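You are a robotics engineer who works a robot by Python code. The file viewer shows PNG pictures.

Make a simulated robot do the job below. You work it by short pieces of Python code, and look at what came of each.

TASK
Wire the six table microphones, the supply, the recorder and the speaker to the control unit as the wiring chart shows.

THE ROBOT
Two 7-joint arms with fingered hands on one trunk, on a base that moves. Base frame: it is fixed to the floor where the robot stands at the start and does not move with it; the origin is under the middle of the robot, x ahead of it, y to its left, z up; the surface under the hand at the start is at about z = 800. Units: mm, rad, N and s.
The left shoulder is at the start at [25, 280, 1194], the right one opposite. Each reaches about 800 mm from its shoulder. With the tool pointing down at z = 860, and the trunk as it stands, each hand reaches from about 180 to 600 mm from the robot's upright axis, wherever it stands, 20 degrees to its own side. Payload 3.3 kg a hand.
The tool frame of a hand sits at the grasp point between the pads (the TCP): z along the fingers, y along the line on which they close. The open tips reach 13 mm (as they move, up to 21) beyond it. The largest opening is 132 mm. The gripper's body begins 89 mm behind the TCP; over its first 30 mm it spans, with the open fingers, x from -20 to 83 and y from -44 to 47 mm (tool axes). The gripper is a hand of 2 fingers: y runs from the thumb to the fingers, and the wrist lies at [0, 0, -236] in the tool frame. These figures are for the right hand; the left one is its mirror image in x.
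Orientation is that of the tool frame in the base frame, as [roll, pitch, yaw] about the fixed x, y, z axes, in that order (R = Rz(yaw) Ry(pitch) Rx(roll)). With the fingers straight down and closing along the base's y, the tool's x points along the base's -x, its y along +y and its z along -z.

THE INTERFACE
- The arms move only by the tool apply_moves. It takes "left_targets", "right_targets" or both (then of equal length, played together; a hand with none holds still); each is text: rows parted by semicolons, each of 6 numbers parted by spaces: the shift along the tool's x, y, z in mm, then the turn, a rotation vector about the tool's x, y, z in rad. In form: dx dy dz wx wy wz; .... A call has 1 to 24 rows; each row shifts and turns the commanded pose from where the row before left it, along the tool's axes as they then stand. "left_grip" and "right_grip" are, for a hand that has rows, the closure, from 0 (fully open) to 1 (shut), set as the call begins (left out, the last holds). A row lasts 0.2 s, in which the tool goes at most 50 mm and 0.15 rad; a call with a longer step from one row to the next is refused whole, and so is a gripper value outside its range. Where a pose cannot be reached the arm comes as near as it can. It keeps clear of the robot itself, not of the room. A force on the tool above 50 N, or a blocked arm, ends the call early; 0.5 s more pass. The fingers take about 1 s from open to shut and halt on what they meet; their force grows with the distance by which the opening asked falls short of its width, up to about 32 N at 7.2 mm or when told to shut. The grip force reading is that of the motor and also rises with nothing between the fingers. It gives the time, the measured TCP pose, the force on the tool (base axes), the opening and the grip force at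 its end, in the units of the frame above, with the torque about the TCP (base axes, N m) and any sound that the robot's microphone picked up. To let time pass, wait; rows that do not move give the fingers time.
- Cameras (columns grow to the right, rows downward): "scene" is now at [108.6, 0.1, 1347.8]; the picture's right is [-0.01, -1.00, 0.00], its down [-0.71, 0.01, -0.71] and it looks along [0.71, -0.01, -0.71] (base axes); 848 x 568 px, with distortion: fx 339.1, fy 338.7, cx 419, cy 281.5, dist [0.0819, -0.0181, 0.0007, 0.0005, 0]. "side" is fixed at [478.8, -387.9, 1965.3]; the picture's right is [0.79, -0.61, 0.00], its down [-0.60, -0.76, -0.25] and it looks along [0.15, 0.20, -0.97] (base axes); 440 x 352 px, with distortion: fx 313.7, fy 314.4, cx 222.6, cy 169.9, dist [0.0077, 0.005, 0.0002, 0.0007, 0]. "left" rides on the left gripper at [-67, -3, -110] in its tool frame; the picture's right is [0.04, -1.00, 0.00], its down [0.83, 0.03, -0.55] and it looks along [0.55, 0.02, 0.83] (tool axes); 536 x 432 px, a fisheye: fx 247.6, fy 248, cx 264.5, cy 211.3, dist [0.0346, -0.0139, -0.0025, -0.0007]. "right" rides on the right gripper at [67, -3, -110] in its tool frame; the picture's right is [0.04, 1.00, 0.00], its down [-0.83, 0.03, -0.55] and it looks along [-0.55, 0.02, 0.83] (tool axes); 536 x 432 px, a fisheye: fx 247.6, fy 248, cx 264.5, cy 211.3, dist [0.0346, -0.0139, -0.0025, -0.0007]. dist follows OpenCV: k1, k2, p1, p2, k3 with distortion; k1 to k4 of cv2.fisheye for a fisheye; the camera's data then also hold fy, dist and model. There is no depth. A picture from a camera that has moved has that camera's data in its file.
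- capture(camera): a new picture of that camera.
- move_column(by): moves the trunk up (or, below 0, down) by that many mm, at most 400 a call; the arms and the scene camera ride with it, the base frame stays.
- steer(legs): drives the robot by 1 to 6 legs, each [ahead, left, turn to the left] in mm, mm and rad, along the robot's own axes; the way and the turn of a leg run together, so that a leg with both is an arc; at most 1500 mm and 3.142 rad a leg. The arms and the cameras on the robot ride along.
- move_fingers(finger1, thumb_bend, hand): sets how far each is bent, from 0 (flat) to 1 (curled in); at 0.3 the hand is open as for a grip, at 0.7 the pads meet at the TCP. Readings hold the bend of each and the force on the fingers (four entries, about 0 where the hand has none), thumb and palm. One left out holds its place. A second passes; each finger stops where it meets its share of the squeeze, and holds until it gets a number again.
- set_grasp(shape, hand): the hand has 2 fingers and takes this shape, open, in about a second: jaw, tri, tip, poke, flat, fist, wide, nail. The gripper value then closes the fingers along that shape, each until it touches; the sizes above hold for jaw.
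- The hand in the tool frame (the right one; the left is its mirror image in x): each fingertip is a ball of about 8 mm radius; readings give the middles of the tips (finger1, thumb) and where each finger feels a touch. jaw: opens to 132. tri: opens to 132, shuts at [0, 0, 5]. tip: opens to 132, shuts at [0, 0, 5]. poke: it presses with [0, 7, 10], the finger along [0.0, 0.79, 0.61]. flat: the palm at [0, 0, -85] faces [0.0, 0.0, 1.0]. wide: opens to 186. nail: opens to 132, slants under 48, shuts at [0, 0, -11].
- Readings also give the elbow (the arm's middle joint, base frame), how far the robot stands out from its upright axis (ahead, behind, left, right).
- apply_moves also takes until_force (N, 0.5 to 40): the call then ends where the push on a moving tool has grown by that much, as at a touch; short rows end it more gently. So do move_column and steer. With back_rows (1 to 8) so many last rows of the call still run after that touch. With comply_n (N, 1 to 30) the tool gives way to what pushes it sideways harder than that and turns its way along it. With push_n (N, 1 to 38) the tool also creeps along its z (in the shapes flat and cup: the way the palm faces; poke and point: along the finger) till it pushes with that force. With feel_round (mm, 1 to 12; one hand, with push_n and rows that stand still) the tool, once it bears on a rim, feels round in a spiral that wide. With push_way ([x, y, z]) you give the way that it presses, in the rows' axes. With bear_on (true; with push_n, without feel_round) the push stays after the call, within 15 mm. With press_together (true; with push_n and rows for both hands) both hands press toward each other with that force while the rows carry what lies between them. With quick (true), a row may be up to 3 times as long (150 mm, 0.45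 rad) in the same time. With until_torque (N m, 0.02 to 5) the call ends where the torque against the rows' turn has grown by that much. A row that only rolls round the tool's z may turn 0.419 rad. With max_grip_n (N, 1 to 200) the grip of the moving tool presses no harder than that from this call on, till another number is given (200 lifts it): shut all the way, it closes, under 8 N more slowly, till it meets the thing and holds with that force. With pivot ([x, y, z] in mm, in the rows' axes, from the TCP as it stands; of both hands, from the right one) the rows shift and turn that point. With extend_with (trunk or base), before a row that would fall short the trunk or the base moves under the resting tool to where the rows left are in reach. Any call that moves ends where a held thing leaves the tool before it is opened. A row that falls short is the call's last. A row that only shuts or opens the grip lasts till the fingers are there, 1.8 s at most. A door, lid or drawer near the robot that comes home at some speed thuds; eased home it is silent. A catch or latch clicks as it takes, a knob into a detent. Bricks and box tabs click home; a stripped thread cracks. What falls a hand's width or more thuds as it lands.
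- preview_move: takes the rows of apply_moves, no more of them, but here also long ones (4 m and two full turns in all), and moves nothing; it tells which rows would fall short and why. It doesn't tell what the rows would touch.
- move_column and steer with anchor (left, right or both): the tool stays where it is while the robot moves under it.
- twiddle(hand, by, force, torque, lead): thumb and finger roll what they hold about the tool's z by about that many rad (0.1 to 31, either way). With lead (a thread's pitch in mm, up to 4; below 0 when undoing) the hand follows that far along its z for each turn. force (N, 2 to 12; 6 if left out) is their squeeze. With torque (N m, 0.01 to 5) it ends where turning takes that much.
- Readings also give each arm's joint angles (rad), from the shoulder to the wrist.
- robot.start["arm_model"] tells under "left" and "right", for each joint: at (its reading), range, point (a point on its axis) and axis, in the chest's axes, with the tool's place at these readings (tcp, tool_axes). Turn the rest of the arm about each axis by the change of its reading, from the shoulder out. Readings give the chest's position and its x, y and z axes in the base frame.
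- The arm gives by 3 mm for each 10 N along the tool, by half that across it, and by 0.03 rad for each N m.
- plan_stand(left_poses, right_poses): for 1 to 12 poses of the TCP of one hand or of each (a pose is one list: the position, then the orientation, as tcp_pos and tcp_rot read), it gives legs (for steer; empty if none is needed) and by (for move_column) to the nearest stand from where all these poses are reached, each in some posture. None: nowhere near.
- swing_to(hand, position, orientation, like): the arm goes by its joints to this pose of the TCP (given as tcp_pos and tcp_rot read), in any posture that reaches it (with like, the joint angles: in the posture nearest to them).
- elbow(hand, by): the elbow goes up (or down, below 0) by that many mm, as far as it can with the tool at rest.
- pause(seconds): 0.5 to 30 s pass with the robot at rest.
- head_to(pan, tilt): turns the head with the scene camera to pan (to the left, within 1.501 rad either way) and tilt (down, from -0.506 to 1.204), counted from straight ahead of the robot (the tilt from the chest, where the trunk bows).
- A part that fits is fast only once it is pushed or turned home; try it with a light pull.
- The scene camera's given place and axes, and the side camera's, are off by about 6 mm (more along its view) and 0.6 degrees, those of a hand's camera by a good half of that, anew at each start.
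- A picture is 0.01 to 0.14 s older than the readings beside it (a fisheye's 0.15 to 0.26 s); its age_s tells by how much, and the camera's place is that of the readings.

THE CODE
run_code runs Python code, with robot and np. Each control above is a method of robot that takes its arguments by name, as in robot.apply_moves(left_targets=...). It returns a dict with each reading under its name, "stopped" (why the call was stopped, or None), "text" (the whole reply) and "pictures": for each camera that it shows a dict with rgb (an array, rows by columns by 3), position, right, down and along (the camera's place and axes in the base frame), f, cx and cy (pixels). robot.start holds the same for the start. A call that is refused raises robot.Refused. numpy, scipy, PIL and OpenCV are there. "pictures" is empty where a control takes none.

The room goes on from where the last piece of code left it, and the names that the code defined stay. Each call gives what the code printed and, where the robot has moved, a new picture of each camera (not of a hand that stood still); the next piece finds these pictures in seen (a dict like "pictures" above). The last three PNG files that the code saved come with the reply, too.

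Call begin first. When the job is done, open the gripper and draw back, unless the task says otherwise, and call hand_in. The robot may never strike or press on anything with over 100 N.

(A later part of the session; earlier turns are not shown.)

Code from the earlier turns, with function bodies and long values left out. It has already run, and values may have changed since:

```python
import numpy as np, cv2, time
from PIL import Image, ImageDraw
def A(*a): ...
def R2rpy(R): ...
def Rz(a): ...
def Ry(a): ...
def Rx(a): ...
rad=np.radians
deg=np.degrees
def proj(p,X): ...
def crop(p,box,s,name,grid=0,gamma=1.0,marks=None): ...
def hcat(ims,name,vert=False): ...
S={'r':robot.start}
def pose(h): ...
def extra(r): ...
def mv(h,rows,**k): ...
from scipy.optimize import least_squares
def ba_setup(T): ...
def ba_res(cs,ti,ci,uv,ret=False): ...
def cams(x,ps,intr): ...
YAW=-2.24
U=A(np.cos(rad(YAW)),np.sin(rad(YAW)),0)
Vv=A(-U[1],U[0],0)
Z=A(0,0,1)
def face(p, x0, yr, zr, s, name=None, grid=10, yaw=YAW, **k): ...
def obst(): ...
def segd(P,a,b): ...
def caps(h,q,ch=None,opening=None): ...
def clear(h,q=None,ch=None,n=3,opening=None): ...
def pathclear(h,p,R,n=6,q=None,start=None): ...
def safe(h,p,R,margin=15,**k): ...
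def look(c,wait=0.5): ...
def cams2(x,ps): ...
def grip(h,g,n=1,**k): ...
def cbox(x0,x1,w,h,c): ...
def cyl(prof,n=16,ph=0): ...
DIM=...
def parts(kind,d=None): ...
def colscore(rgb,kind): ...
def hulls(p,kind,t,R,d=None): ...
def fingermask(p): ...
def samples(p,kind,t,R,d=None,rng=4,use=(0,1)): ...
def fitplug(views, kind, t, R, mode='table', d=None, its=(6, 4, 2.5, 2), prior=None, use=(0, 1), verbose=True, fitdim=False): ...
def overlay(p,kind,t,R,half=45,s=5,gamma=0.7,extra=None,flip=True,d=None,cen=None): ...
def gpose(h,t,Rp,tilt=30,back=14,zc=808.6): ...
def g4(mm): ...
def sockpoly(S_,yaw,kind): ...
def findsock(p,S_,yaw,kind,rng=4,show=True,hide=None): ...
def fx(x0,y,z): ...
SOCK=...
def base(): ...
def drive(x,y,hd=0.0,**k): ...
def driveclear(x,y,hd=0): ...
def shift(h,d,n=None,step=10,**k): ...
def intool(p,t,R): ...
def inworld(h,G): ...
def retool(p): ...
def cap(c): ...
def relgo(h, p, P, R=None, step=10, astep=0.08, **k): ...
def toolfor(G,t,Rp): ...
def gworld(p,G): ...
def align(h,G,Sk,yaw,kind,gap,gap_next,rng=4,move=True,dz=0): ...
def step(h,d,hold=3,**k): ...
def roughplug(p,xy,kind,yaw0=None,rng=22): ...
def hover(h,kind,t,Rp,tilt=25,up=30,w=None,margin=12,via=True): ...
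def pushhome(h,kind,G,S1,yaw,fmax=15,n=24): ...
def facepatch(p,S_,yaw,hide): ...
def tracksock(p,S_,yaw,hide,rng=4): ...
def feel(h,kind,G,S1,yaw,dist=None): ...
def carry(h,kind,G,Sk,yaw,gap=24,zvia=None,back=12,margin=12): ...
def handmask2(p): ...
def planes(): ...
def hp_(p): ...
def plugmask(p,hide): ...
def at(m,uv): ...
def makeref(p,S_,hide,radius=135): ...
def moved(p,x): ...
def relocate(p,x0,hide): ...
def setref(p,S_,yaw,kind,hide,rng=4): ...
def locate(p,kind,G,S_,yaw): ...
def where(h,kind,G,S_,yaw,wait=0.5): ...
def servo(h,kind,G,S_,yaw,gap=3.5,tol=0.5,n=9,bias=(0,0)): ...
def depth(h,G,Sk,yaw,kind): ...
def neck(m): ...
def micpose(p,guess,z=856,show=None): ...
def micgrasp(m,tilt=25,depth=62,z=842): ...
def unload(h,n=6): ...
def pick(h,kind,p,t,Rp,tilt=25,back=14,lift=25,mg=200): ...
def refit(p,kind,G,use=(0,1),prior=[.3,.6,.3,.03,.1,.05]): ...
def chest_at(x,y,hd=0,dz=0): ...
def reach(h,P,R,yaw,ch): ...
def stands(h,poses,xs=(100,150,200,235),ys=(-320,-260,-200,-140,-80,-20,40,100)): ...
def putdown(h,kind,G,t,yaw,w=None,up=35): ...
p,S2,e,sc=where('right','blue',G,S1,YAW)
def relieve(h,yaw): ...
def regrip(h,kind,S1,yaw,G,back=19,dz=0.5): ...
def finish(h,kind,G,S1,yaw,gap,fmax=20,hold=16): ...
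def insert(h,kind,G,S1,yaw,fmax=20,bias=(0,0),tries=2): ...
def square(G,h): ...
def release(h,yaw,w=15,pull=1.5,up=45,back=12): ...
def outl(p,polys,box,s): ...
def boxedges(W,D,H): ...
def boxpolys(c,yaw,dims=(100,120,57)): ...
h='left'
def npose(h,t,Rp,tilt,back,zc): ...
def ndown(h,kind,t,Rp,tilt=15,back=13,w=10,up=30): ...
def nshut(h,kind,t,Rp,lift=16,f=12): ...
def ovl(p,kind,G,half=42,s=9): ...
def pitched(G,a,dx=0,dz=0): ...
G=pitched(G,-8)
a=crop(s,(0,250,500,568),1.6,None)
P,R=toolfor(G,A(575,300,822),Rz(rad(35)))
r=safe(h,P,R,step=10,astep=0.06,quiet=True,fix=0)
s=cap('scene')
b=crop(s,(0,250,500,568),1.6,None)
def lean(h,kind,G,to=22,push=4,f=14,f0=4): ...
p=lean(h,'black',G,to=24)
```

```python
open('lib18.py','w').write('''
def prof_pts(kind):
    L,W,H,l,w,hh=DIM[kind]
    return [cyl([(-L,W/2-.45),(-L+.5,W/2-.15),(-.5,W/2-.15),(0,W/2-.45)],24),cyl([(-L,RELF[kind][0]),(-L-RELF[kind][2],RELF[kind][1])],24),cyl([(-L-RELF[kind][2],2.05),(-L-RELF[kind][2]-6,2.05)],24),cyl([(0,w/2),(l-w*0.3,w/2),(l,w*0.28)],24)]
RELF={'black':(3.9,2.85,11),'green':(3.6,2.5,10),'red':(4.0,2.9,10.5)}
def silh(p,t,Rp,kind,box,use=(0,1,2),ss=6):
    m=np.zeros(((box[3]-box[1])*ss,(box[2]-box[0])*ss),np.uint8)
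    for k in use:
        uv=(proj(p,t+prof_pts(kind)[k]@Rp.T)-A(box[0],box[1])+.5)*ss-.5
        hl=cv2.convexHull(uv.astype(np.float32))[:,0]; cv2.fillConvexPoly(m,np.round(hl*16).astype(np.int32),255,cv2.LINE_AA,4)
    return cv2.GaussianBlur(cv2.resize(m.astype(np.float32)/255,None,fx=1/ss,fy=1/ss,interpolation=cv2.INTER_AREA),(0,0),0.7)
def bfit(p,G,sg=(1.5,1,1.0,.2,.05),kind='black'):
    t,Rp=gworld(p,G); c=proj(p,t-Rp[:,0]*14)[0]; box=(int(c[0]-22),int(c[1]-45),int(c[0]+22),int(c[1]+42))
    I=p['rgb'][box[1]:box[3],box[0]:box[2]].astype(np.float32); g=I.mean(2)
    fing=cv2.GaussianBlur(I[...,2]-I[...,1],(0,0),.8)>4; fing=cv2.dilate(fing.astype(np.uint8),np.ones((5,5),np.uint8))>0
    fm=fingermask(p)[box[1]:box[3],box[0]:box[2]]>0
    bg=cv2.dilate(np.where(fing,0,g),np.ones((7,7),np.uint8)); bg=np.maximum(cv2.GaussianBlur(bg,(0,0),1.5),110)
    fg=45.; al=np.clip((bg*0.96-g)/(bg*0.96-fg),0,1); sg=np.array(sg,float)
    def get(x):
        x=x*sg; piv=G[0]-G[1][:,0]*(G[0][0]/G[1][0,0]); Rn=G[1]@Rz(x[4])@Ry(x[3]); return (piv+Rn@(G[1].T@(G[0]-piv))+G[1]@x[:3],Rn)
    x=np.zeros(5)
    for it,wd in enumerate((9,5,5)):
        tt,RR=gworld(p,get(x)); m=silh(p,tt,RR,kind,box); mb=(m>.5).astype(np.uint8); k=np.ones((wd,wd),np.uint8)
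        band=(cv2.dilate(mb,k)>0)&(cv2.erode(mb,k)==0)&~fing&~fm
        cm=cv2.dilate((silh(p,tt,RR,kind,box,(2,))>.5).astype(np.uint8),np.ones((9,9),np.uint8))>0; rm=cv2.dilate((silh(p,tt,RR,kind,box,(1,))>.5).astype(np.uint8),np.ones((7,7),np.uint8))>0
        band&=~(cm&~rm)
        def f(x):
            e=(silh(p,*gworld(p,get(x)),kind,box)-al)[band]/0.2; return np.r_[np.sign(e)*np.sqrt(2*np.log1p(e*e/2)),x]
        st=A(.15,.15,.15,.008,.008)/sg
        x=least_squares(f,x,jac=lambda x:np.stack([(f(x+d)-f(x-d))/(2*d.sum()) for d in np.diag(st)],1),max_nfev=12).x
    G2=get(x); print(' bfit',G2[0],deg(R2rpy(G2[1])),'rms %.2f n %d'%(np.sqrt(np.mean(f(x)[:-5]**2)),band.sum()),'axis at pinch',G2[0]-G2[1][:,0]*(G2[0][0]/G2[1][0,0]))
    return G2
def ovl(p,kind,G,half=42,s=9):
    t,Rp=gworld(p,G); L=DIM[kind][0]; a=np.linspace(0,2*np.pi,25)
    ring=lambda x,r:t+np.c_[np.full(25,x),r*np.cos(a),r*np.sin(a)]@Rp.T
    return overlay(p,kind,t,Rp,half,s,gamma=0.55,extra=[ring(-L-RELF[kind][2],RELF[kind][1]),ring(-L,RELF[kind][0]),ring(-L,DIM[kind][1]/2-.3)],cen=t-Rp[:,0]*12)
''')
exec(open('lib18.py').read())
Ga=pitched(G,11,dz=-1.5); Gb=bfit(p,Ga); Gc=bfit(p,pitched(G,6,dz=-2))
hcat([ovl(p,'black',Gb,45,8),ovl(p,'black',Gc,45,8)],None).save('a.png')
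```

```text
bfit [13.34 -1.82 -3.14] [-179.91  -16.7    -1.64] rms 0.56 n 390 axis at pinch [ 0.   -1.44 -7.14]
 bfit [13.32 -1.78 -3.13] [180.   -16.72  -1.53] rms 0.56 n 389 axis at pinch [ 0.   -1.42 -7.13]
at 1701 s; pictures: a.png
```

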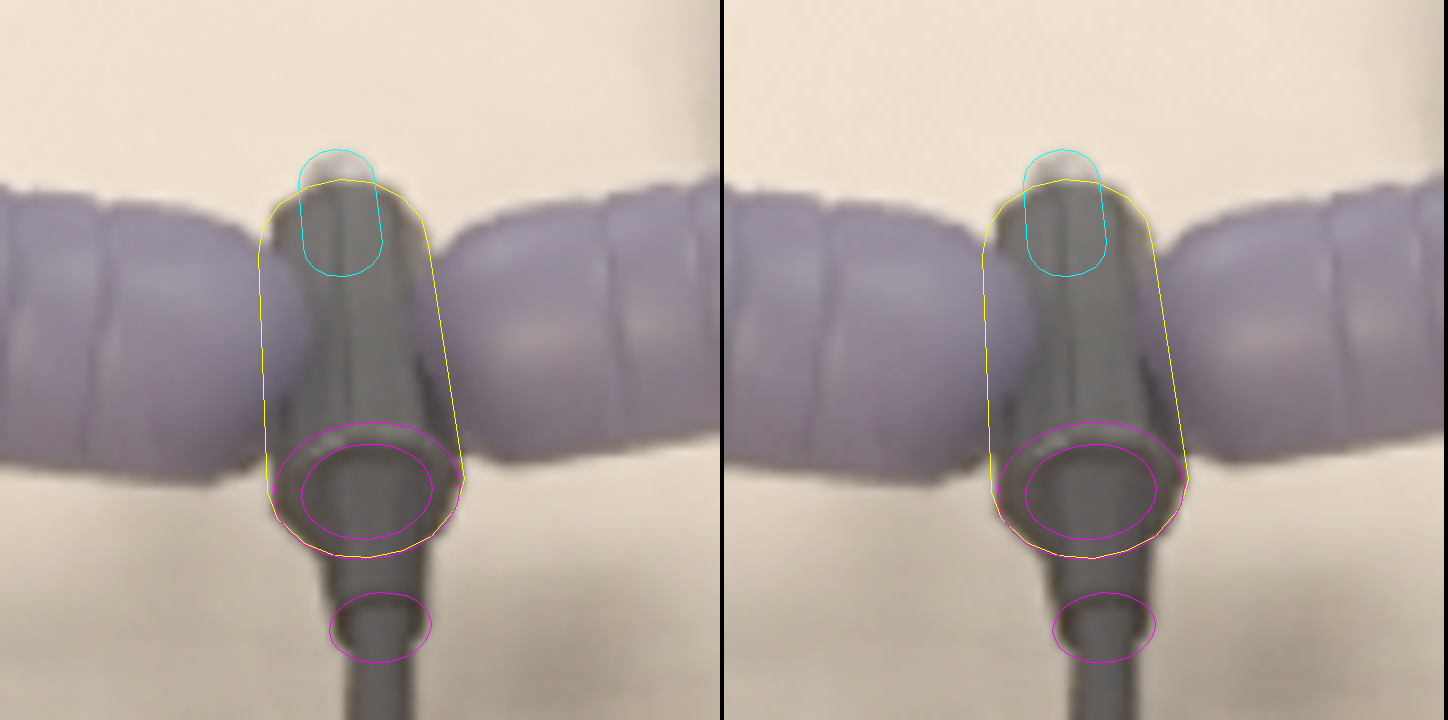

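```python
G=Gb
P,R=toolfor(G,A(690,250,900),Rz(rad(10))); r=safe(h,P,R,step=8,astep=0.06,quiet=True,fix=0); extra(r)
P,R=toolfor(G,A(720,60,900),Rz(rad(YAW))); r=safe(h,P,R,step=8,astep=0.06,quiet=True,fix=0); extra(r)
r=drive(233,-275)
P,R=toolfor(G,A(745,-66,850),Rz(rad(YAW))); r=safe(h,P,R,step=8,astep=0.06,quiet=True,fix=0); extra(r)
p=look(h); print(S['r']['left_gripper_force'],S['r'].get('left_touch')); G2=bfit(p,G,sg=(.5,.5,.4,.1,.05)); hcat([ovl(p,'black',G,45,8),ovl(p,'black',G2,45,8)],None).save('a.png')
```

```text
base [233.1, -273.7, -0.012] None
13.9 [[2.3, 4.3, -7.1], [2.3, -6.5, -7.6]]
 bfit [15.16 -2.11 -9.02] [-179.65    5.24   -2.46] rms 0.91 n 441 axis at pinch [ 0.   -1.46 -7.63]
at 1715 s; pictures: scene, right, left, side, a.png
```

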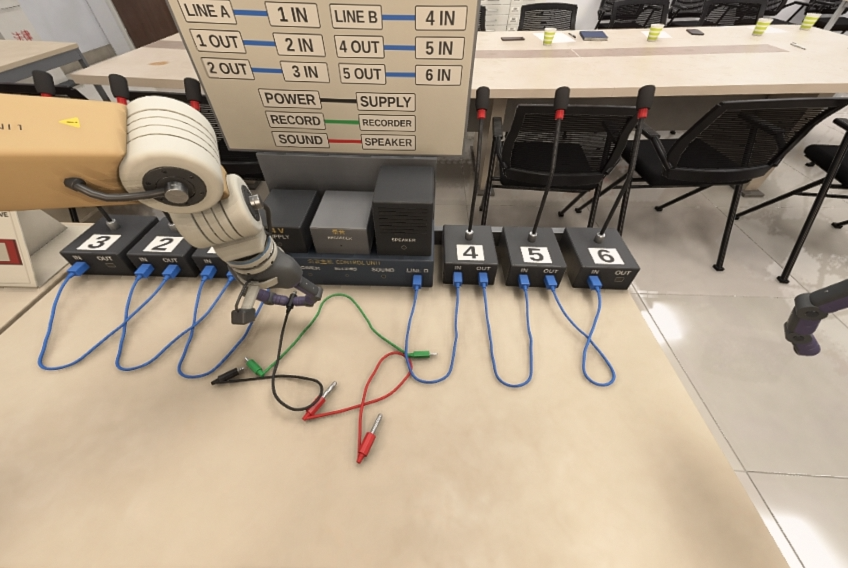

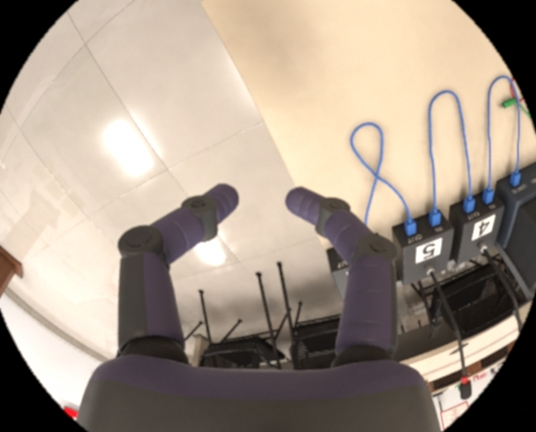

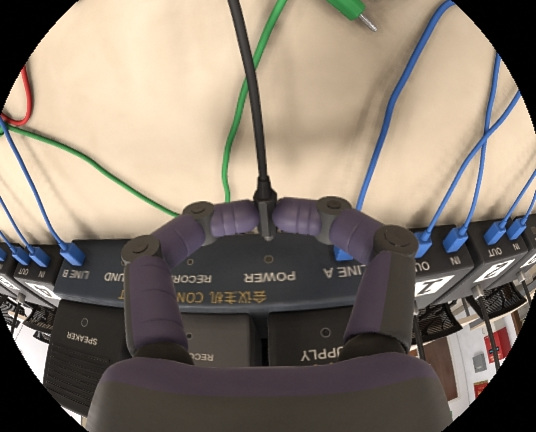

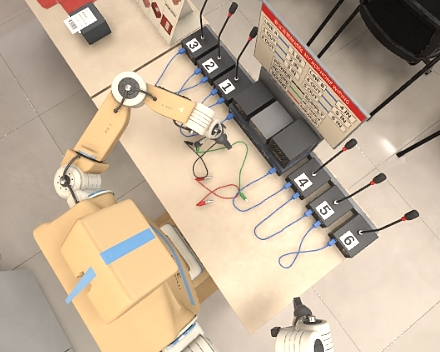

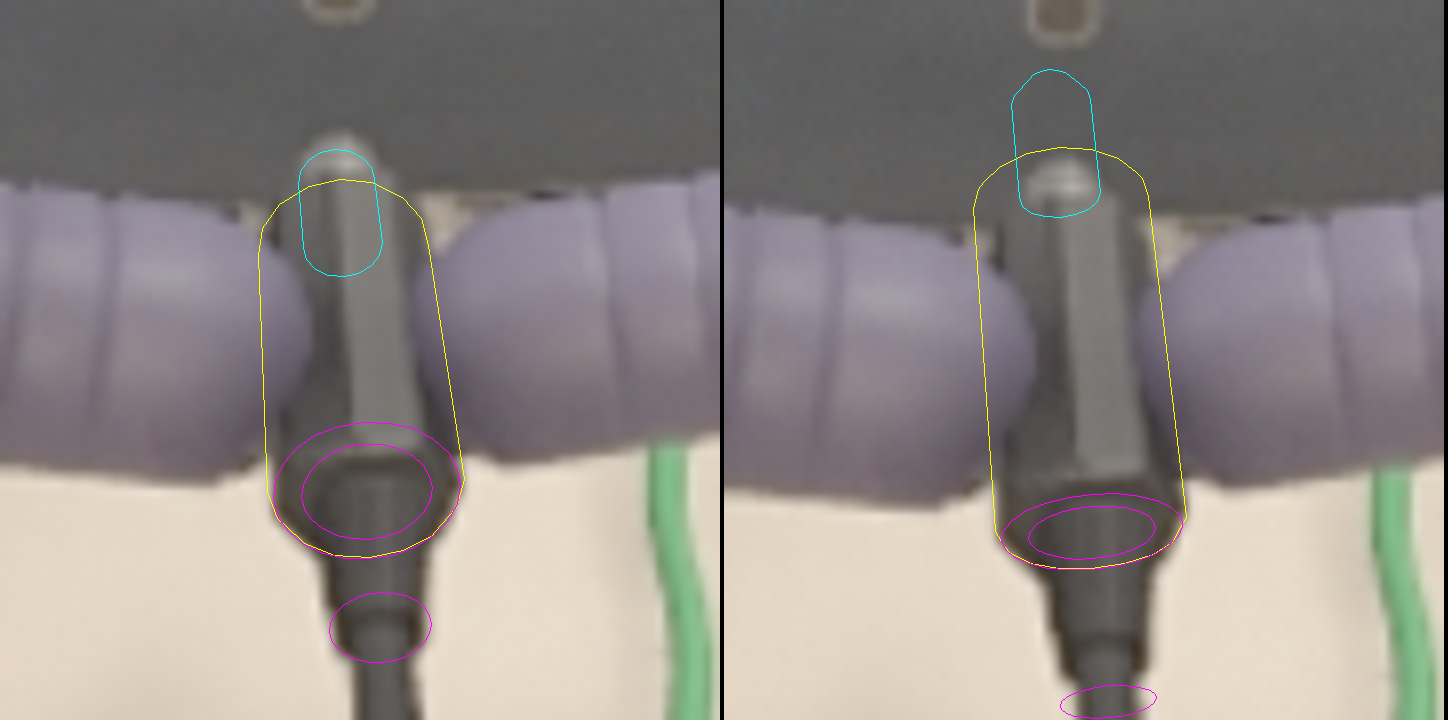

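```python
r=shift(h,-U*25+Z*12,step=8); p=look(h); G=bfit(p,pitched(G,-2.5),sg=(.5,.5,.4,.1,.05)); a=ovl(p,'black',G,45,7)
def approach(h,kind,G,Sk,yaw,gap=16,rng=4):
    u=Rz(rad(yaw))[:,0]; P,R=toolfor(G,Sk-u*(DIM[kind][3]+gap),Rz(rad(yaw)))
    r=safe(h,P,R,step=8,astep=0.06,fix=0,quiet=True,until_force=5,margin=8); extra(r)
    p=look(h); t,Rp=gworld(p,G); S1,im=setref(p,Sk,yaw,kind,(kind,t,Rp),rng=rng); print(' q',S['r'][h+'_joint angles'],clear(h,n=2))
    return p,S1,im
p,S1,im=approach(h,'black',G,SOCK['POWER'],YAW); hcat([a,ovl(p,'black',G,60,5.25),im],None).save('a.png')
```

```text
bfit [13.79 -1.82 -3.98] [-179.91  -13.12   -1.64] rms 0.81 n 411 axis at pinch [ 0.   -1.42 -7.2 ]
 socket off dy -1.1 dz -1.7 score 43.2 n 20
 q [1.847, 0.278, -2.018, 1.222, -1.133, 0.138, 0.925] [(104, 'palm', 'speaker'), (180, 'hand', 'chart')]
at 1722 s; pictures: scene, left, side, a.png
```

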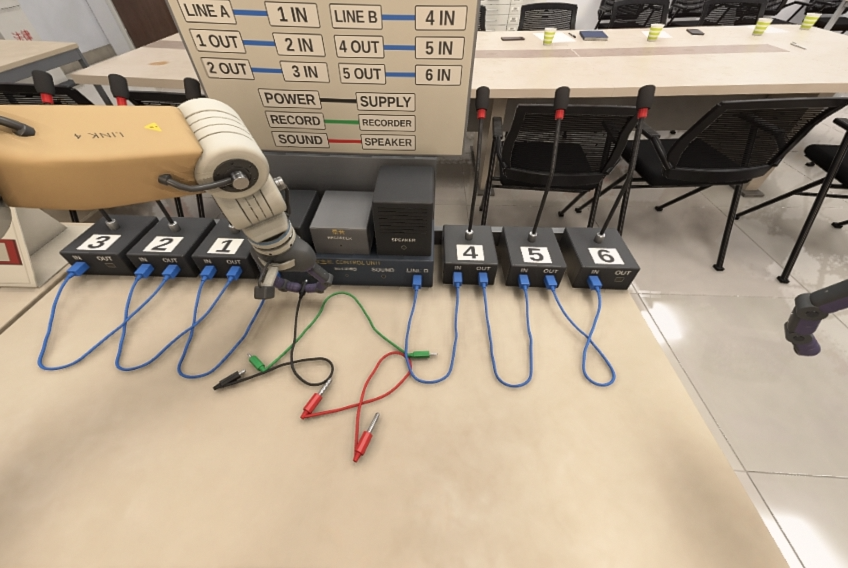

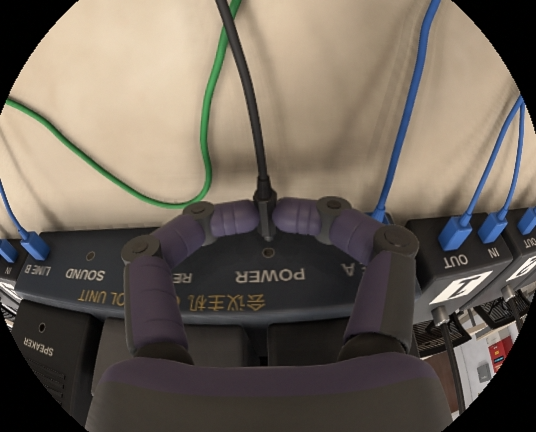

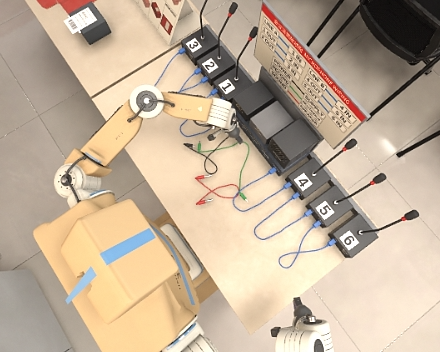

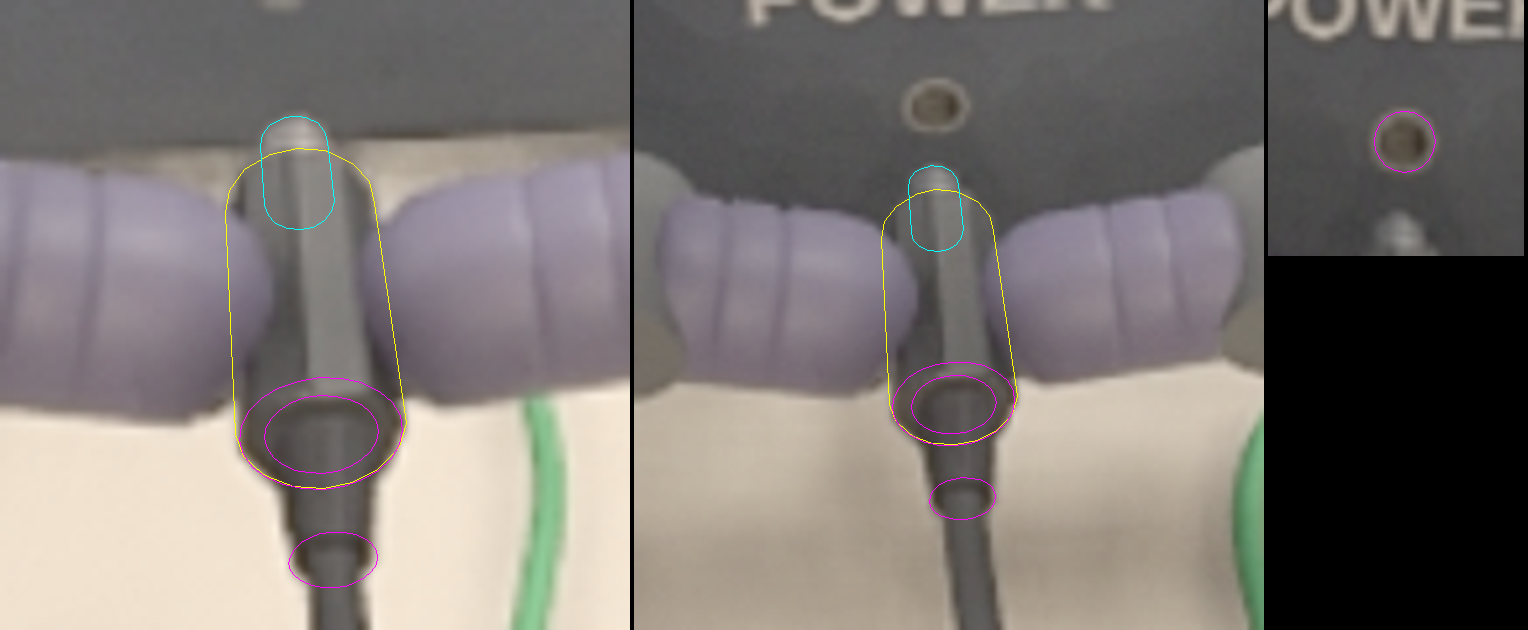

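```python
p,S2,e,i1=servo(h,'black',G,S1,YAW,gap=3.0,tol=0.45)
e,i2=feel(h,'black',G,S1,YAW,dist=9); p=look(h)
hcat([i1,i2,ovl(p,'black',G,45,4)],None).resize((1640,540)).save('a.png')
```

```text
servo (18.4 -1.5 -3.0 c0.99) (0.6 -0.2 1.6 c0.97) (3.2 -0.6 -0.1 c0.97) (3.2 -0.5 0.0 c0.97) (3.6 0.5 0.3 c0.97) (3.1 0.5 -0.4 c0.97) (3.6 -0.7 -0.1 c0.97) (3.6 -0.6 -0.1 c0.97) (3.5 1.4 0.5 c0.97)
 feel: tip->socket [-1.9   1.08 -0.2 ] c0.97 [1.3, 2.0, 0.3] True
at 1735 s; pictures: scene, left, side, a.png
```

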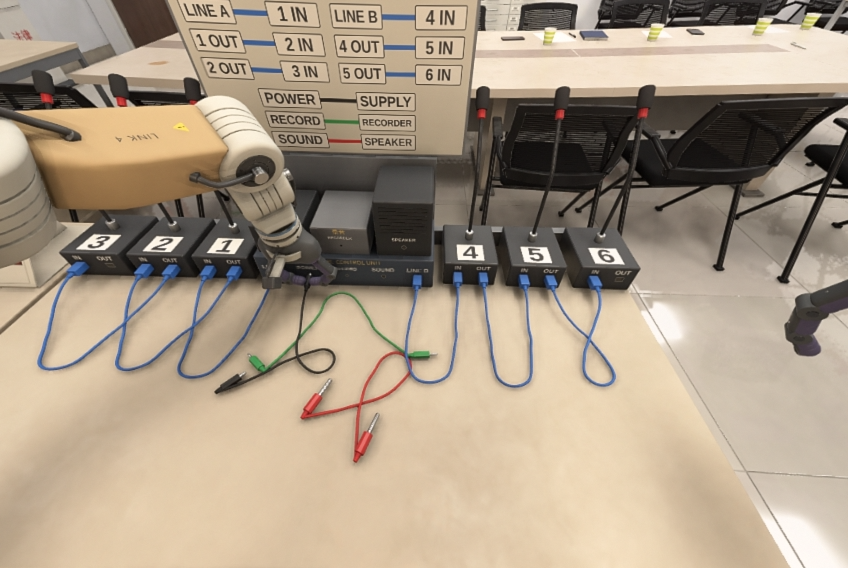

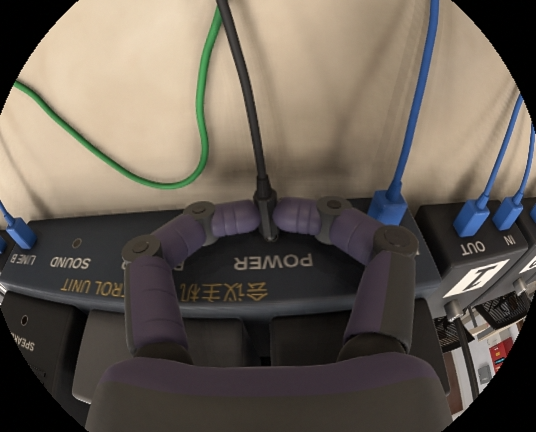

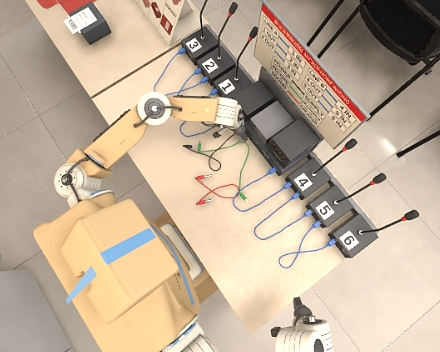

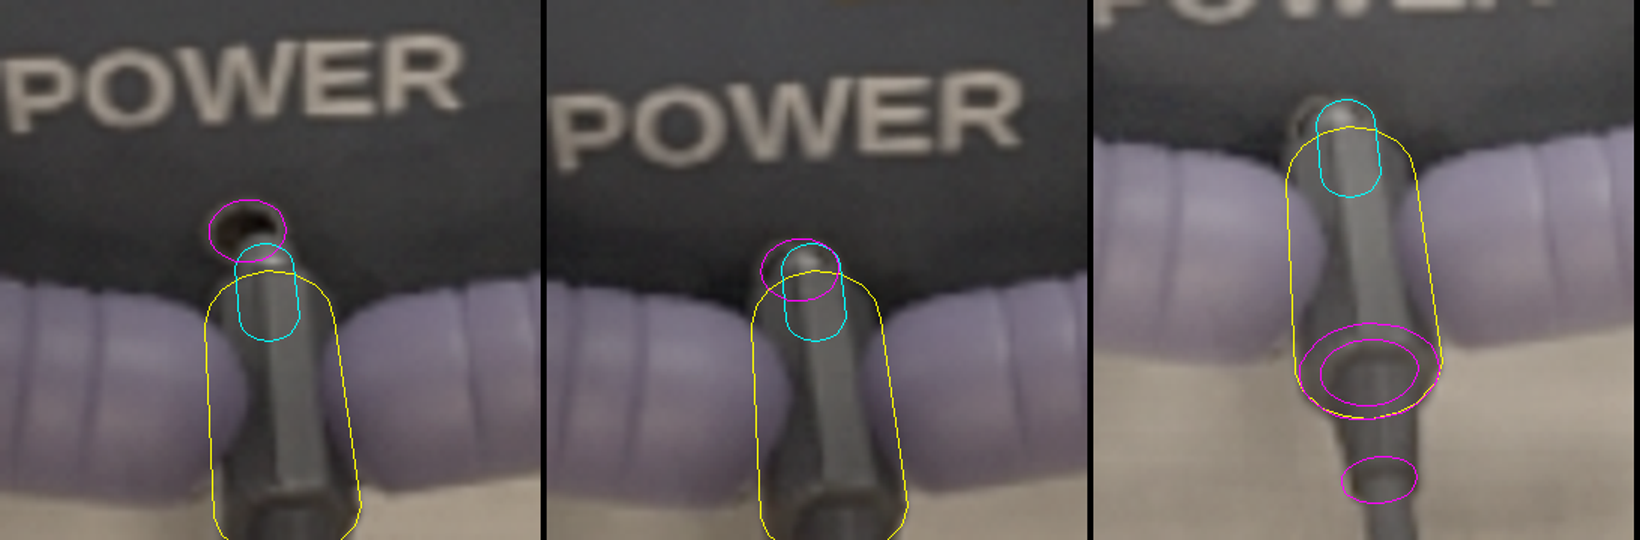

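```python
def push2(h,kind,G,S1,yaw,fmax=16,n=16,st=1.5,stop_snap=10):
    Rs=Rz(rad(yaw)); u=Rs[:,0]; snap=False; tr=[]; lat=np.zeros(3)
    for i in range(n):
        r=step(h,u*st+lat); p,S2,e,sc=where(h,kind,G,S1,yaw,0); d=e[0]+DIM[kind][3]; F=Rs.T@A(*r[h+'_contact_force'])
        hd=[l for l in r['text'].split('\n') if 'heard' in l]; tr.append('%.1f(%.1f,%.1f):%.0f,%.0f,%.0f%s'%(d,e[1],e[2],*F,' '+hd[0] if hd else ''))
        snap|=any('snap' in x or 'click' in x for x in hd)
        lat=Rs@A(0,*[np.clip(f*0.2,-.7,.7) if abs(f)>2 else 0 for f in F[1:]])
        if -F[0]>fmax or (snap and -F[0]>stop_snap) or d<-4 or r['stopped']: break
    print(' push',' | '.join(tr),r[h+'_opening'],r[h+'_gripper_force'],r.get(h+'_touch'))
    return snap,p
r=shift(h,Vv*0.8)
ok,p=push2(h,'black',G,S1,YAW,fmax=8,n=6); ovl(p,'black',G,50,8).save('a.png')
```

```text
push 7.4(1.0,-0.2):-3,1,-1 | 6.8(1.0,0.0):-5,2,0 | 5.8(0.7,0.3):-7,1,-1 | 5.3(0.8,0.6):-9,2,-0 5.6 14.5 [[-0.6, 3.8, -7.8], [1.7, -6.8, -6.8]]
at 1738 s; pictures: scene, side, a.png
```

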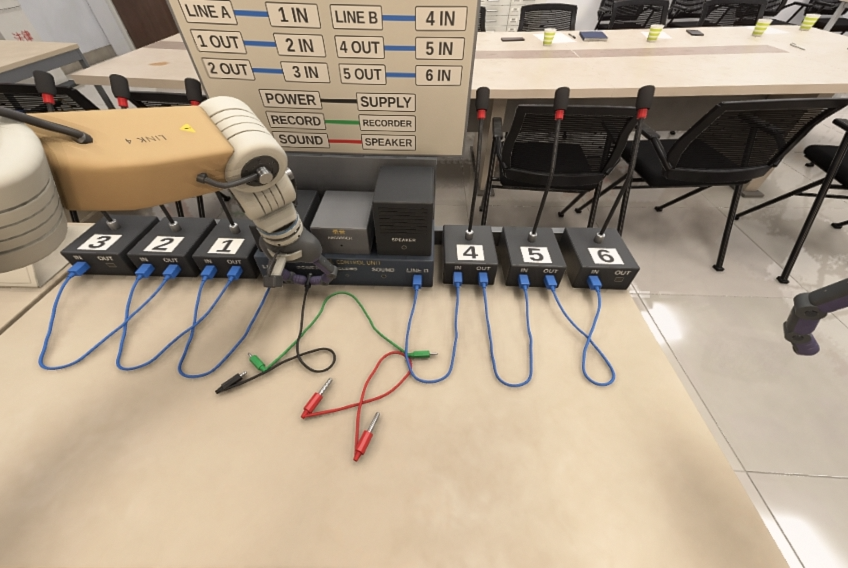

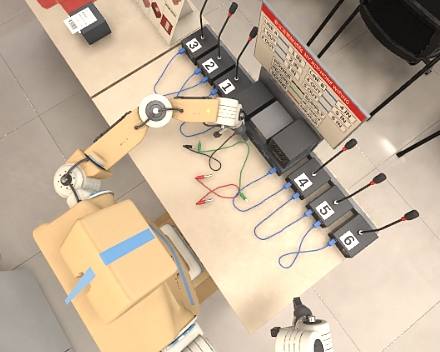

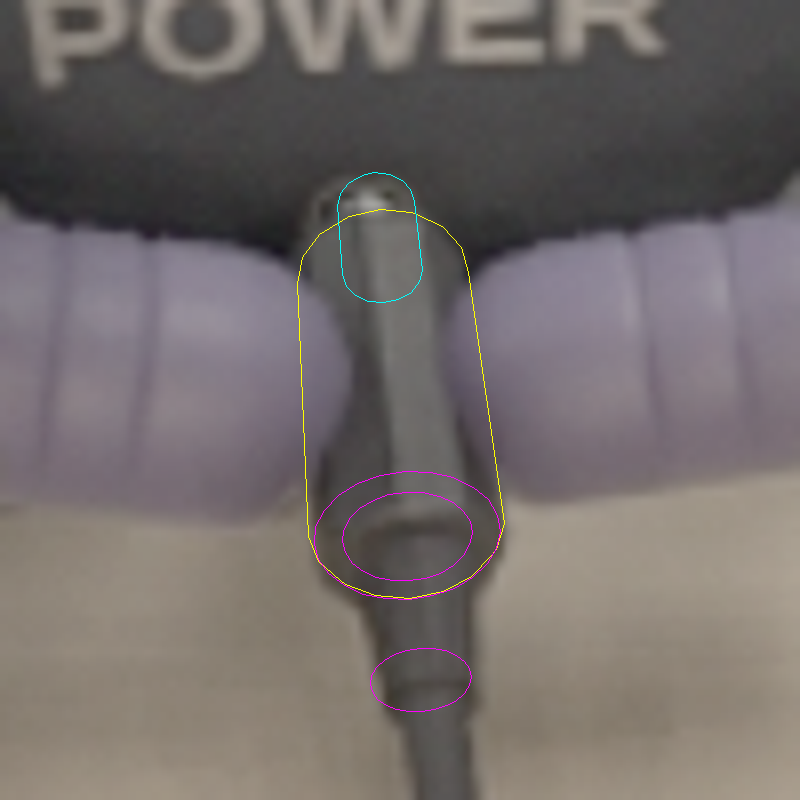

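```python
import inspect
import glob,os
fs=sorted(glob.glob('*.py')); print([(f,os.path.getsize(f)) for f in fs])
for f in fs:
    s=open(f).read()
    if any(('def '+n+'(') in s for n in ['servo','feel','where','setref','relieve','npose','ndown','nshut','bfit','ovl']):
        print('#####',f); print(s)
```

```text
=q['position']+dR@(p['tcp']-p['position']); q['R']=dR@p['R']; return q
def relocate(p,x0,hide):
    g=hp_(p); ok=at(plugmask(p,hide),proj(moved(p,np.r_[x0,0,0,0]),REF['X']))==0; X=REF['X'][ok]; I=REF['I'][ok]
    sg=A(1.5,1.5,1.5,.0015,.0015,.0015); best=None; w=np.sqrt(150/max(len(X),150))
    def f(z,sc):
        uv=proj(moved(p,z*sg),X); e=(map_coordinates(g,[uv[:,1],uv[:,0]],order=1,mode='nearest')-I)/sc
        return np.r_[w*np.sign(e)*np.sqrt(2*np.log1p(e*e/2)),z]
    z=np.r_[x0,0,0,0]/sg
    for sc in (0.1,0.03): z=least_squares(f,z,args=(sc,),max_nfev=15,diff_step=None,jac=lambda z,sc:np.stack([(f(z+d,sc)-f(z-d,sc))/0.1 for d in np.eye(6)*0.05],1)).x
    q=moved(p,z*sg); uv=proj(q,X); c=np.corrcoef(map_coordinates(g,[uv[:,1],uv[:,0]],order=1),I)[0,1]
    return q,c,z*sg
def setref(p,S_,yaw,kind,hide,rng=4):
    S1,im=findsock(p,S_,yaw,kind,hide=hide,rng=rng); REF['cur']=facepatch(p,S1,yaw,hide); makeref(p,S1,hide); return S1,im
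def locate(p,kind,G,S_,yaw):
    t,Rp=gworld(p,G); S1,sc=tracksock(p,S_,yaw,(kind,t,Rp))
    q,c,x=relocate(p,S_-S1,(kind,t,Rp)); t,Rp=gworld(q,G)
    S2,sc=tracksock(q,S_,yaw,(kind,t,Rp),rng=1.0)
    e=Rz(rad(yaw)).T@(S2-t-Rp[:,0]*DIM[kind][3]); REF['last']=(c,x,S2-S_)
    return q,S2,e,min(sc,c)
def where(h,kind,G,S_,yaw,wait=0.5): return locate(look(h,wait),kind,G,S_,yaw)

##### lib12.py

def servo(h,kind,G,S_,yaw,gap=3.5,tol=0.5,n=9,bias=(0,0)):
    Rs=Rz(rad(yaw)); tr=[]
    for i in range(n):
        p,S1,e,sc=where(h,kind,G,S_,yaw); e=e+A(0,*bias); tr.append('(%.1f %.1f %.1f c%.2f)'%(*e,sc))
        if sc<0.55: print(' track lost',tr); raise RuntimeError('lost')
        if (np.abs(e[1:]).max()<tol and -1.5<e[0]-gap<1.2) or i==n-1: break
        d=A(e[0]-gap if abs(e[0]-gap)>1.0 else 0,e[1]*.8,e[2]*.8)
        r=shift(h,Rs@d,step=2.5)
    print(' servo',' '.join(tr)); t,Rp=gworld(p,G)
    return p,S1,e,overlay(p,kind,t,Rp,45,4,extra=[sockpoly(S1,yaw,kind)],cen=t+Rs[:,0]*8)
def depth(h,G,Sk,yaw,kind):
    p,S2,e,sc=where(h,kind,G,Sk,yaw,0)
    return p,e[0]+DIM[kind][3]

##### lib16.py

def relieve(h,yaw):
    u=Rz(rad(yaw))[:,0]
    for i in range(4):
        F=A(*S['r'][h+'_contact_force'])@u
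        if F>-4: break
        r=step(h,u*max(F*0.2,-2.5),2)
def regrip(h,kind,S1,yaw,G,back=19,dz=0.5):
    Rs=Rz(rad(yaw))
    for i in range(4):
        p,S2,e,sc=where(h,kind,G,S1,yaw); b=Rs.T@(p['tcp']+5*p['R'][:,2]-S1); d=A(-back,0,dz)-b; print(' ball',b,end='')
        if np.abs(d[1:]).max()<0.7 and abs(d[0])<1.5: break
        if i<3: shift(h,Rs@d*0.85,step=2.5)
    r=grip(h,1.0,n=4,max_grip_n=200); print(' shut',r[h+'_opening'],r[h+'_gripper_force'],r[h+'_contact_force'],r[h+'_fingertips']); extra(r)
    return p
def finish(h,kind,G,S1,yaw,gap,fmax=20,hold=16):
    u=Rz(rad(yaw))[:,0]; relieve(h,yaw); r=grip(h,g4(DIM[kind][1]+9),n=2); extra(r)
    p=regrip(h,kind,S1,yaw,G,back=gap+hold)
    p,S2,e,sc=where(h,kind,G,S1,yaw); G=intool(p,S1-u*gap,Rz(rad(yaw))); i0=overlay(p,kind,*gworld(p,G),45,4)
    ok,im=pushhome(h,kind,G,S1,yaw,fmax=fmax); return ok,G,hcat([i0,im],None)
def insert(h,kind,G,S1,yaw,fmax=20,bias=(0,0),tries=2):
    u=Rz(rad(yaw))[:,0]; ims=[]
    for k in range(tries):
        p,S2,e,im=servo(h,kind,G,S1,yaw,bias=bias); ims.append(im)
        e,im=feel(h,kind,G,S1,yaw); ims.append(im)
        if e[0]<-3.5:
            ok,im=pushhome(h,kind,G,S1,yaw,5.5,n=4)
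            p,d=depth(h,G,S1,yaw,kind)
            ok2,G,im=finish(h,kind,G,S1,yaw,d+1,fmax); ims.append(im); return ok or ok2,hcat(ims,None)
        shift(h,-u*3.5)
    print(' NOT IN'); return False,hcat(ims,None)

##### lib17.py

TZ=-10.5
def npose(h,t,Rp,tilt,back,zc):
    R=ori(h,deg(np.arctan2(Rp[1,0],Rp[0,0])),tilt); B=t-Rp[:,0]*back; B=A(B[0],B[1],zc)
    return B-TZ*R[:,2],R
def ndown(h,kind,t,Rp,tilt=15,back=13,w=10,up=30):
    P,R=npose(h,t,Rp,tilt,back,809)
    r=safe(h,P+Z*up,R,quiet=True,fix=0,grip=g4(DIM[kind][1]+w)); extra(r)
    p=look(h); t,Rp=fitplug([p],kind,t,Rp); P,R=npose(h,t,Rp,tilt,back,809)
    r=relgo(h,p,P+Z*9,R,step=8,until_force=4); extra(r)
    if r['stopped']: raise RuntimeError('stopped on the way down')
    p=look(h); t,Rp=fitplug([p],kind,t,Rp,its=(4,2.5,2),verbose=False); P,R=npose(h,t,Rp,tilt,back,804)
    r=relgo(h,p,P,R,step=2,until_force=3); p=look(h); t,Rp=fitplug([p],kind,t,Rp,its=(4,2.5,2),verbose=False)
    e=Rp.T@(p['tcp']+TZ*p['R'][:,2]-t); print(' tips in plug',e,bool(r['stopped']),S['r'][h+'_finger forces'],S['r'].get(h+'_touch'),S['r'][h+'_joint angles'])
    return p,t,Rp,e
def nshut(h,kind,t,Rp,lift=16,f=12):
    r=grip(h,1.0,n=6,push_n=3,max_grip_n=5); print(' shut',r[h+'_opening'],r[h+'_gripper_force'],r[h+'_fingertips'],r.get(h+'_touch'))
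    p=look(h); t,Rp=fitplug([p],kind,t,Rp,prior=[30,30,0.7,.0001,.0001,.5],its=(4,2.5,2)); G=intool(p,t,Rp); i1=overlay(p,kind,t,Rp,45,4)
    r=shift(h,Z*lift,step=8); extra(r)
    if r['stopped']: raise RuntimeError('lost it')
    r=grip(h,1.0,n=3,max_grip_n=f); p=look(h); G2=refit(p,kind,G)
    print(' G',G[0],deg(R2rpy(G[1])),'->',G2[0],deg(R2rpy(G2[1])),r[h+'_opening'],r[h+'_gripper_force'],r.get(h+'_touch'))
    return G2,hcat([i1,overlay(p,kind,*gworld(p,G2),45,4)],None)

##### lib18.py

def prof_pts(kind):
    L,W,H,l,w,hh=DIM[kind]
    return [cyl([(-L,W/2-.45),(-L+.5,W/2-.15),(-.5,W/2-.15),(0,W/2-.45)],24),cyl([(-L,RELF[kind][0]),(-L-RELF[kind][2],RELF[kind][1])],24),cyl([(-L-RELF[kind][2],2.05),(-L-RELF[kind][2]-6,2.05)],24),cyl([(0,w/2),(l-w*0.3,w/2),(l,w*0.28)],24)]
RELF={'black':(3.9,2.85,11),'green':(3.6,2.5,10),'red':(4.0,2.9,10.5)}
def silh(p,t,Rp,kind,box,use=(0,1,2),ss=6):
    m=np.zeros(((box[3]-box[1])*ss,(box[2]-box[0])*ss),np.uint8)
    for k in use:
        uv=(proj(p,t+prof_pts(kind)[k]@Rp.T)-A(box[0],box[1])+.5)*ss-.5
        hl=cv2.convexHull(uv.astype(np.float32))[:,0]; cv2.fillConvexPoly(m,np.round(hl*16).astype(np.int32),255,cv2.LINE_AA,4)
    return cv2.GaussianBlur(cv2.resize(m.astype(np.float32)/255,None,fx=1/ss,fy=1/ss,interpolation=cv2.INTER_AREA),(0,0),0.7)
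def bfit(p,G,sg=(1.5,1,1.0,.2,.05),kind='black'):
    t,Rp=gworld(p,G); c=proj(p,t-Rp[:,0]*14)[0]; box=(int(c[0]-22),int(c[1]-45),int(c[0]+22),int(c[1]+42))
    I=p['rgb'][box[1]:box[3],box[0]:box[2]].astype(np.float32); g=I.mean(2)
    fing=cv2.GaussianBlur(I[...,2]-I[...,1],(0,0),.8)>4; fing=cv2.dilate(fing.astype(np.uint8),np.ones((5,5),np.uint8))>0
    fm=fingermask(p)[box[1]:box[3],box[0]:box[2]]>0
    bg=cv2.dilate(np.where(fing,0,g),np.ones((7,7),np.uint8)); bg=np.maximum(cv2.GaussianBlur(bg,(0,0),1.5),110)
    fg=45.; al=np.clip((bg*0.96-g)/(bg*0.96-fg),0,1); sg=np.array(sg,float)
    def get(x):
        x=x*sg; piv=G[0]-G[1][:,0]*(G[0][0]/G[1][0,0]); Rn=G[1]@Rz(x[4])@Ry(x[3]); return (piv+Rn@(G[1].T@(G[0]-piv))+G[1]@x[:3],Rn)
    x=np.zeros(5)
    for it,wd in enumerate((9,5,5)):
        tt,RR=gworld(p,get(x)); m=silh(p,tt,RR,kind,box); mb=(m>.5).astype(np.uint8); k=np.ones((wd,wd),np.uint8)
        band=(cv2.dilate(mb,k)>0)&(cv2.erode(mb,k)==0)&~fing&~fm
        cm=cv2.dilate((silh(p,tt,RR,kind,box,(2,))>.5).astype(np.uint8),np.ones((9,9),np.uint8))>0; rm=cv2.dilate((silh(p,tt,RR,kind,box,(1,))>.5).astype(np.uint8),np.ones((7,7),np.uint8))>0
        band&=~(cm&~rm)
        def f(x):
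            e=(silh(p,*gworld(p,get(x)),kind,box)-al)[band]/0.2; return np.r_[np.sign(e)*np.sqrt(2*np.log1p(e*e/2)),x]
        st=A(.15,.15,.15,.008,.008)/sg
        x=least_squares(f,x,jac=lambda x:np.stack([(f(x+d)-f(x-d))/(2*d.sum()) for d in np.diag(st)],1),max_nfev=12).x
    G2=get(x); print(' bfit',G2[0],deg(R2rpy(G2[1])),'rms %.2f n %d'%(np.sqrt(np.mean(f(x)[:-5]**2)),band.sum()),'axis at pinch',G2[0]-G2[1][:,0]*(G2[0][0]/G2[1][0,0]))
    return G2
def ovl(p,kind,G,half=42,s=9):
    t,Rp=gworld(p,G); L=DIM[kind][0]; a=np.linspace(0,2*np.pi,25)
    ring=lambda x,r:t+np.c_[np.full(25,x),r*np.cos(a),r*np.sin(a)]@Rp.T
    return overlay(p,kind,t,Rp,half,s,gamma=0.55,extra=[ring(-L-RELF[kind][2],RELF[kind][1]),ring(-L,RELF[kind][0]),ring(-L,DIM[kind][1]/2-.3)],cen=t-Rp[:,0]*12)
at 1738 s; pictures: none, as the robot has not moved
```

```python
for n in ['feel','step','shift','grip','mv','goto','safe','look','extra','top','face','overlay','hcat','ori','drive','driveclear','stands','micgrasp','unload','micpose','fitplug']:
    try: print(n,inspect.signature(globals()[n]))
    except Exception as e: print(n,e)
p,S2,e,sc=where(h,'black',G,S1,YAW,0.3); print(e,sc,S2,S['r'][h+'_contact_force'],S['r'][h+'_opening'],S['r'][h+'_gripper_force'])
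im=ovl(p,'black',G,half=55,s=7)
from PIL import Image
raw=Image.fromarray(p['rgb']).resize((1072,864),Image.LANCZOS)
hcat([im,raw],None).save('a.png')
```

```text
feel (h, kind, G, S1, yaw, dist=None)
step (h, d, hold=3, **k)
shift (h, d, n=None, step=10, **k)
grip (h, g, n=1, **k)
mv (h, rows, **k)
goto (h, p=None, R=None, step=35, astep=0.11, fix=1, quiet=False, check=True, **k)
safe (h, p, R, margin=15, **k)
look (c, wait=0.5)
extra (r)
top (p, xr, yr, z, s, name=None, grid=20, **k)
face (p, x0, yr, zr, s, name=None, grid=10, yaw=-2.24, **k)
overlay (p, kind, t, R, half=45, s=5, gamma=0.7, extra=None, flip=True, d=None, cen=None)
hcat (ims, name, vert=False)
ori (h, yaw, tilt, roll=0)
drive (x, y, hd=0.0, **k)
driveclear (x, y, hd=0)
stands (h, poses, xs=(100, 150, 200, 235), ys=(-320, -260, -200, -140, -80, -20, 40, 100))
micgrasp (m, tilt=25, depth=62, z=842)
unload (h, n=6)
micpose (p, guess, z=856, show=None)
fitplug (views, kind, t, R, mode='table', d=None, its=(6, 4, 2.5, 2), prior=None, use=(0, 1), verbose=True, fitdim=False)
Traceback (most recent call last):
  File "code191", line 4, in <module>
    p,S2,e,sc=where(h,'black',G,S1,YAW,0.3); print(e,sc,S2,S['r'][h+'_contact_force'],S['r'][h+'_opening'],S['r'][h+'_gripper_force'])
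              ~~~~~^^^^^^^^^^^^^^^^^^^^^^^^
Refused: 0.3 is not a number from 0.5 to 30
at 1738 s; pictures: none, as the robot has not moved
```

```python
p,S2,e,sc=where(h,'black',G,S1,YAW,0.5); print(e,sc,S2,S['r'][h+'_contact_force'],S['r'][h+'_opening'],S['r'][h+'_gripper_force'])
im=ovl(p,'black',G,half=55,s=7)
from PIL import Image
raw=Image.fromarray(p['rgb']).resize((1072,864),Image.LANCZOS)
hcat([im,raw],None).save('a.png')
```

```text
[-4.23  0.85  0.61] 0.9730167611364495 [820.45 -70.6  828.1 ] [-8.6, 2.2, -0.4] 5.6 14.3
at 1739 s; pictures: scene, side, a.png
```

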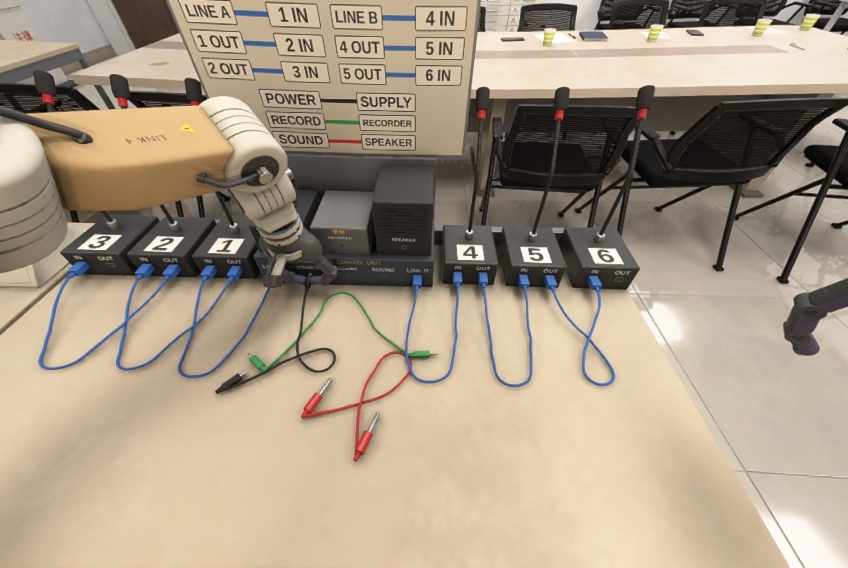

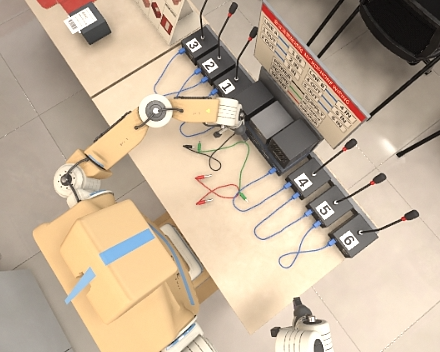

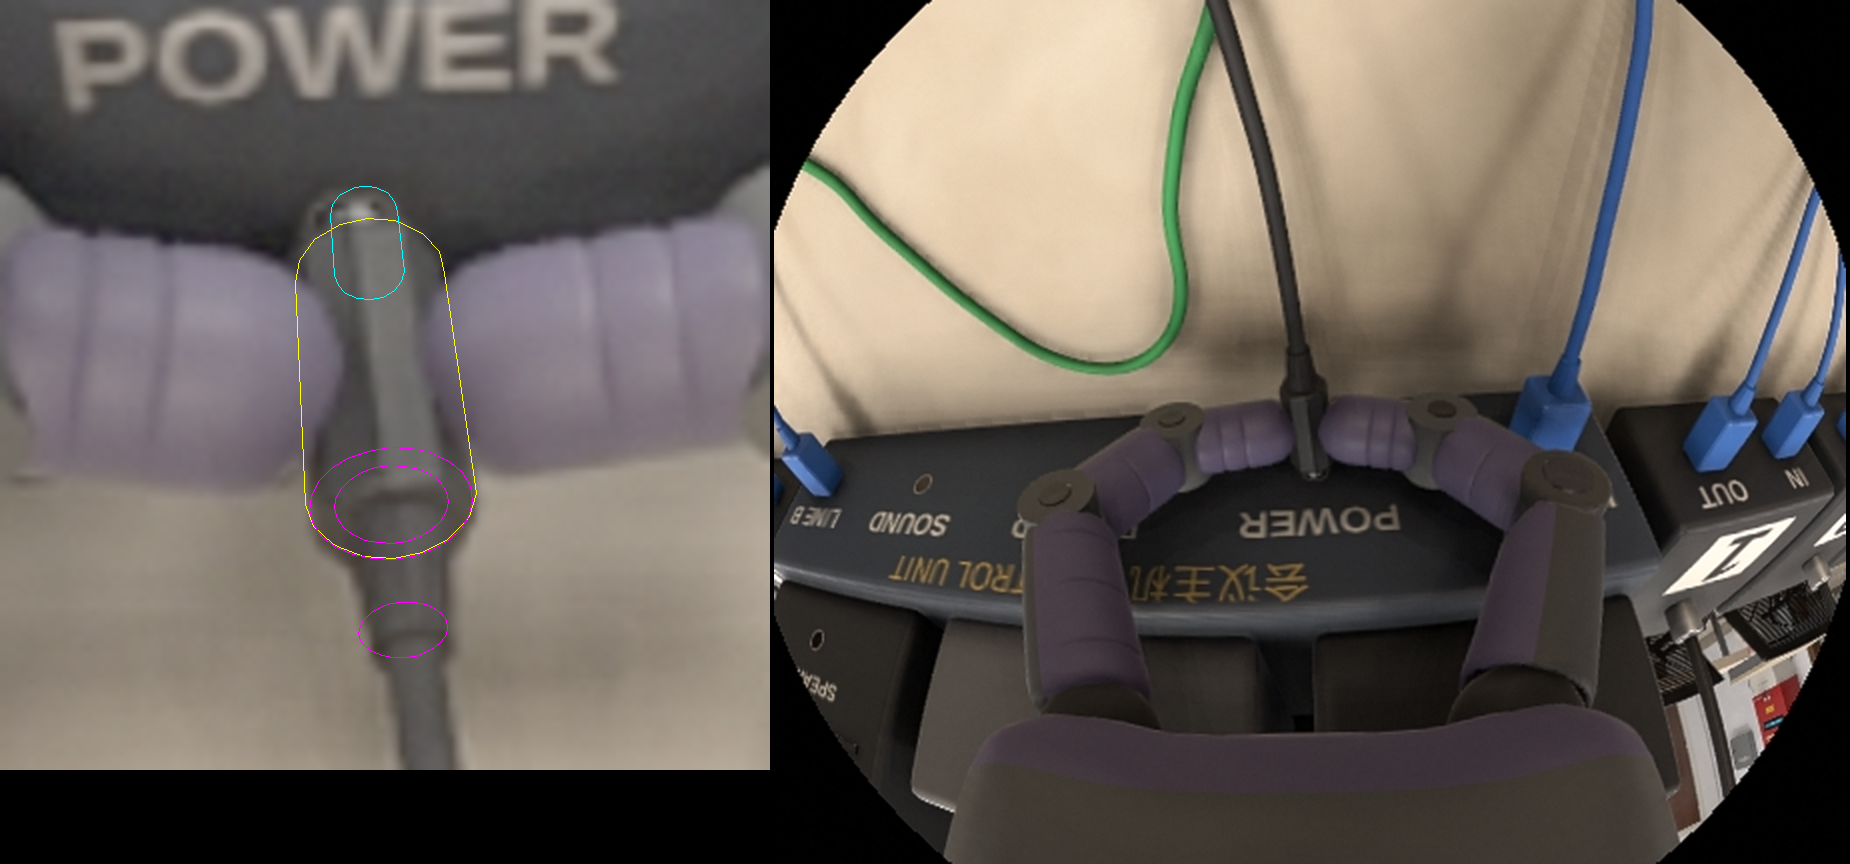

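```python
r=step(h,Rz(rad(YAW))@A(0,0.7,0.4))
snap,p=push2(h,'black',G,S1,YAW,fmax=16,n=10)
print(snap)
im=ovl(p,'black',G,half=55,s=7)
raw=Image.fromarray(p['rgb']).resize((1072,864),Image.LANCZOS)
hcat([im,raw],None).save('a.png')
```

```text
push 1.9(0.3,0.0):-7,1,0 heard: snap | 0.9(0.3,0.0):-8,1,-0 | 0.4(0.1,-0.1):-13,0,-0 5.5 14.0 [[1.6, 4.6, -7.2], [2.7, -6.2, -8.6]]
True
at 1743 s; pictures: scene, left, side, a.png
```

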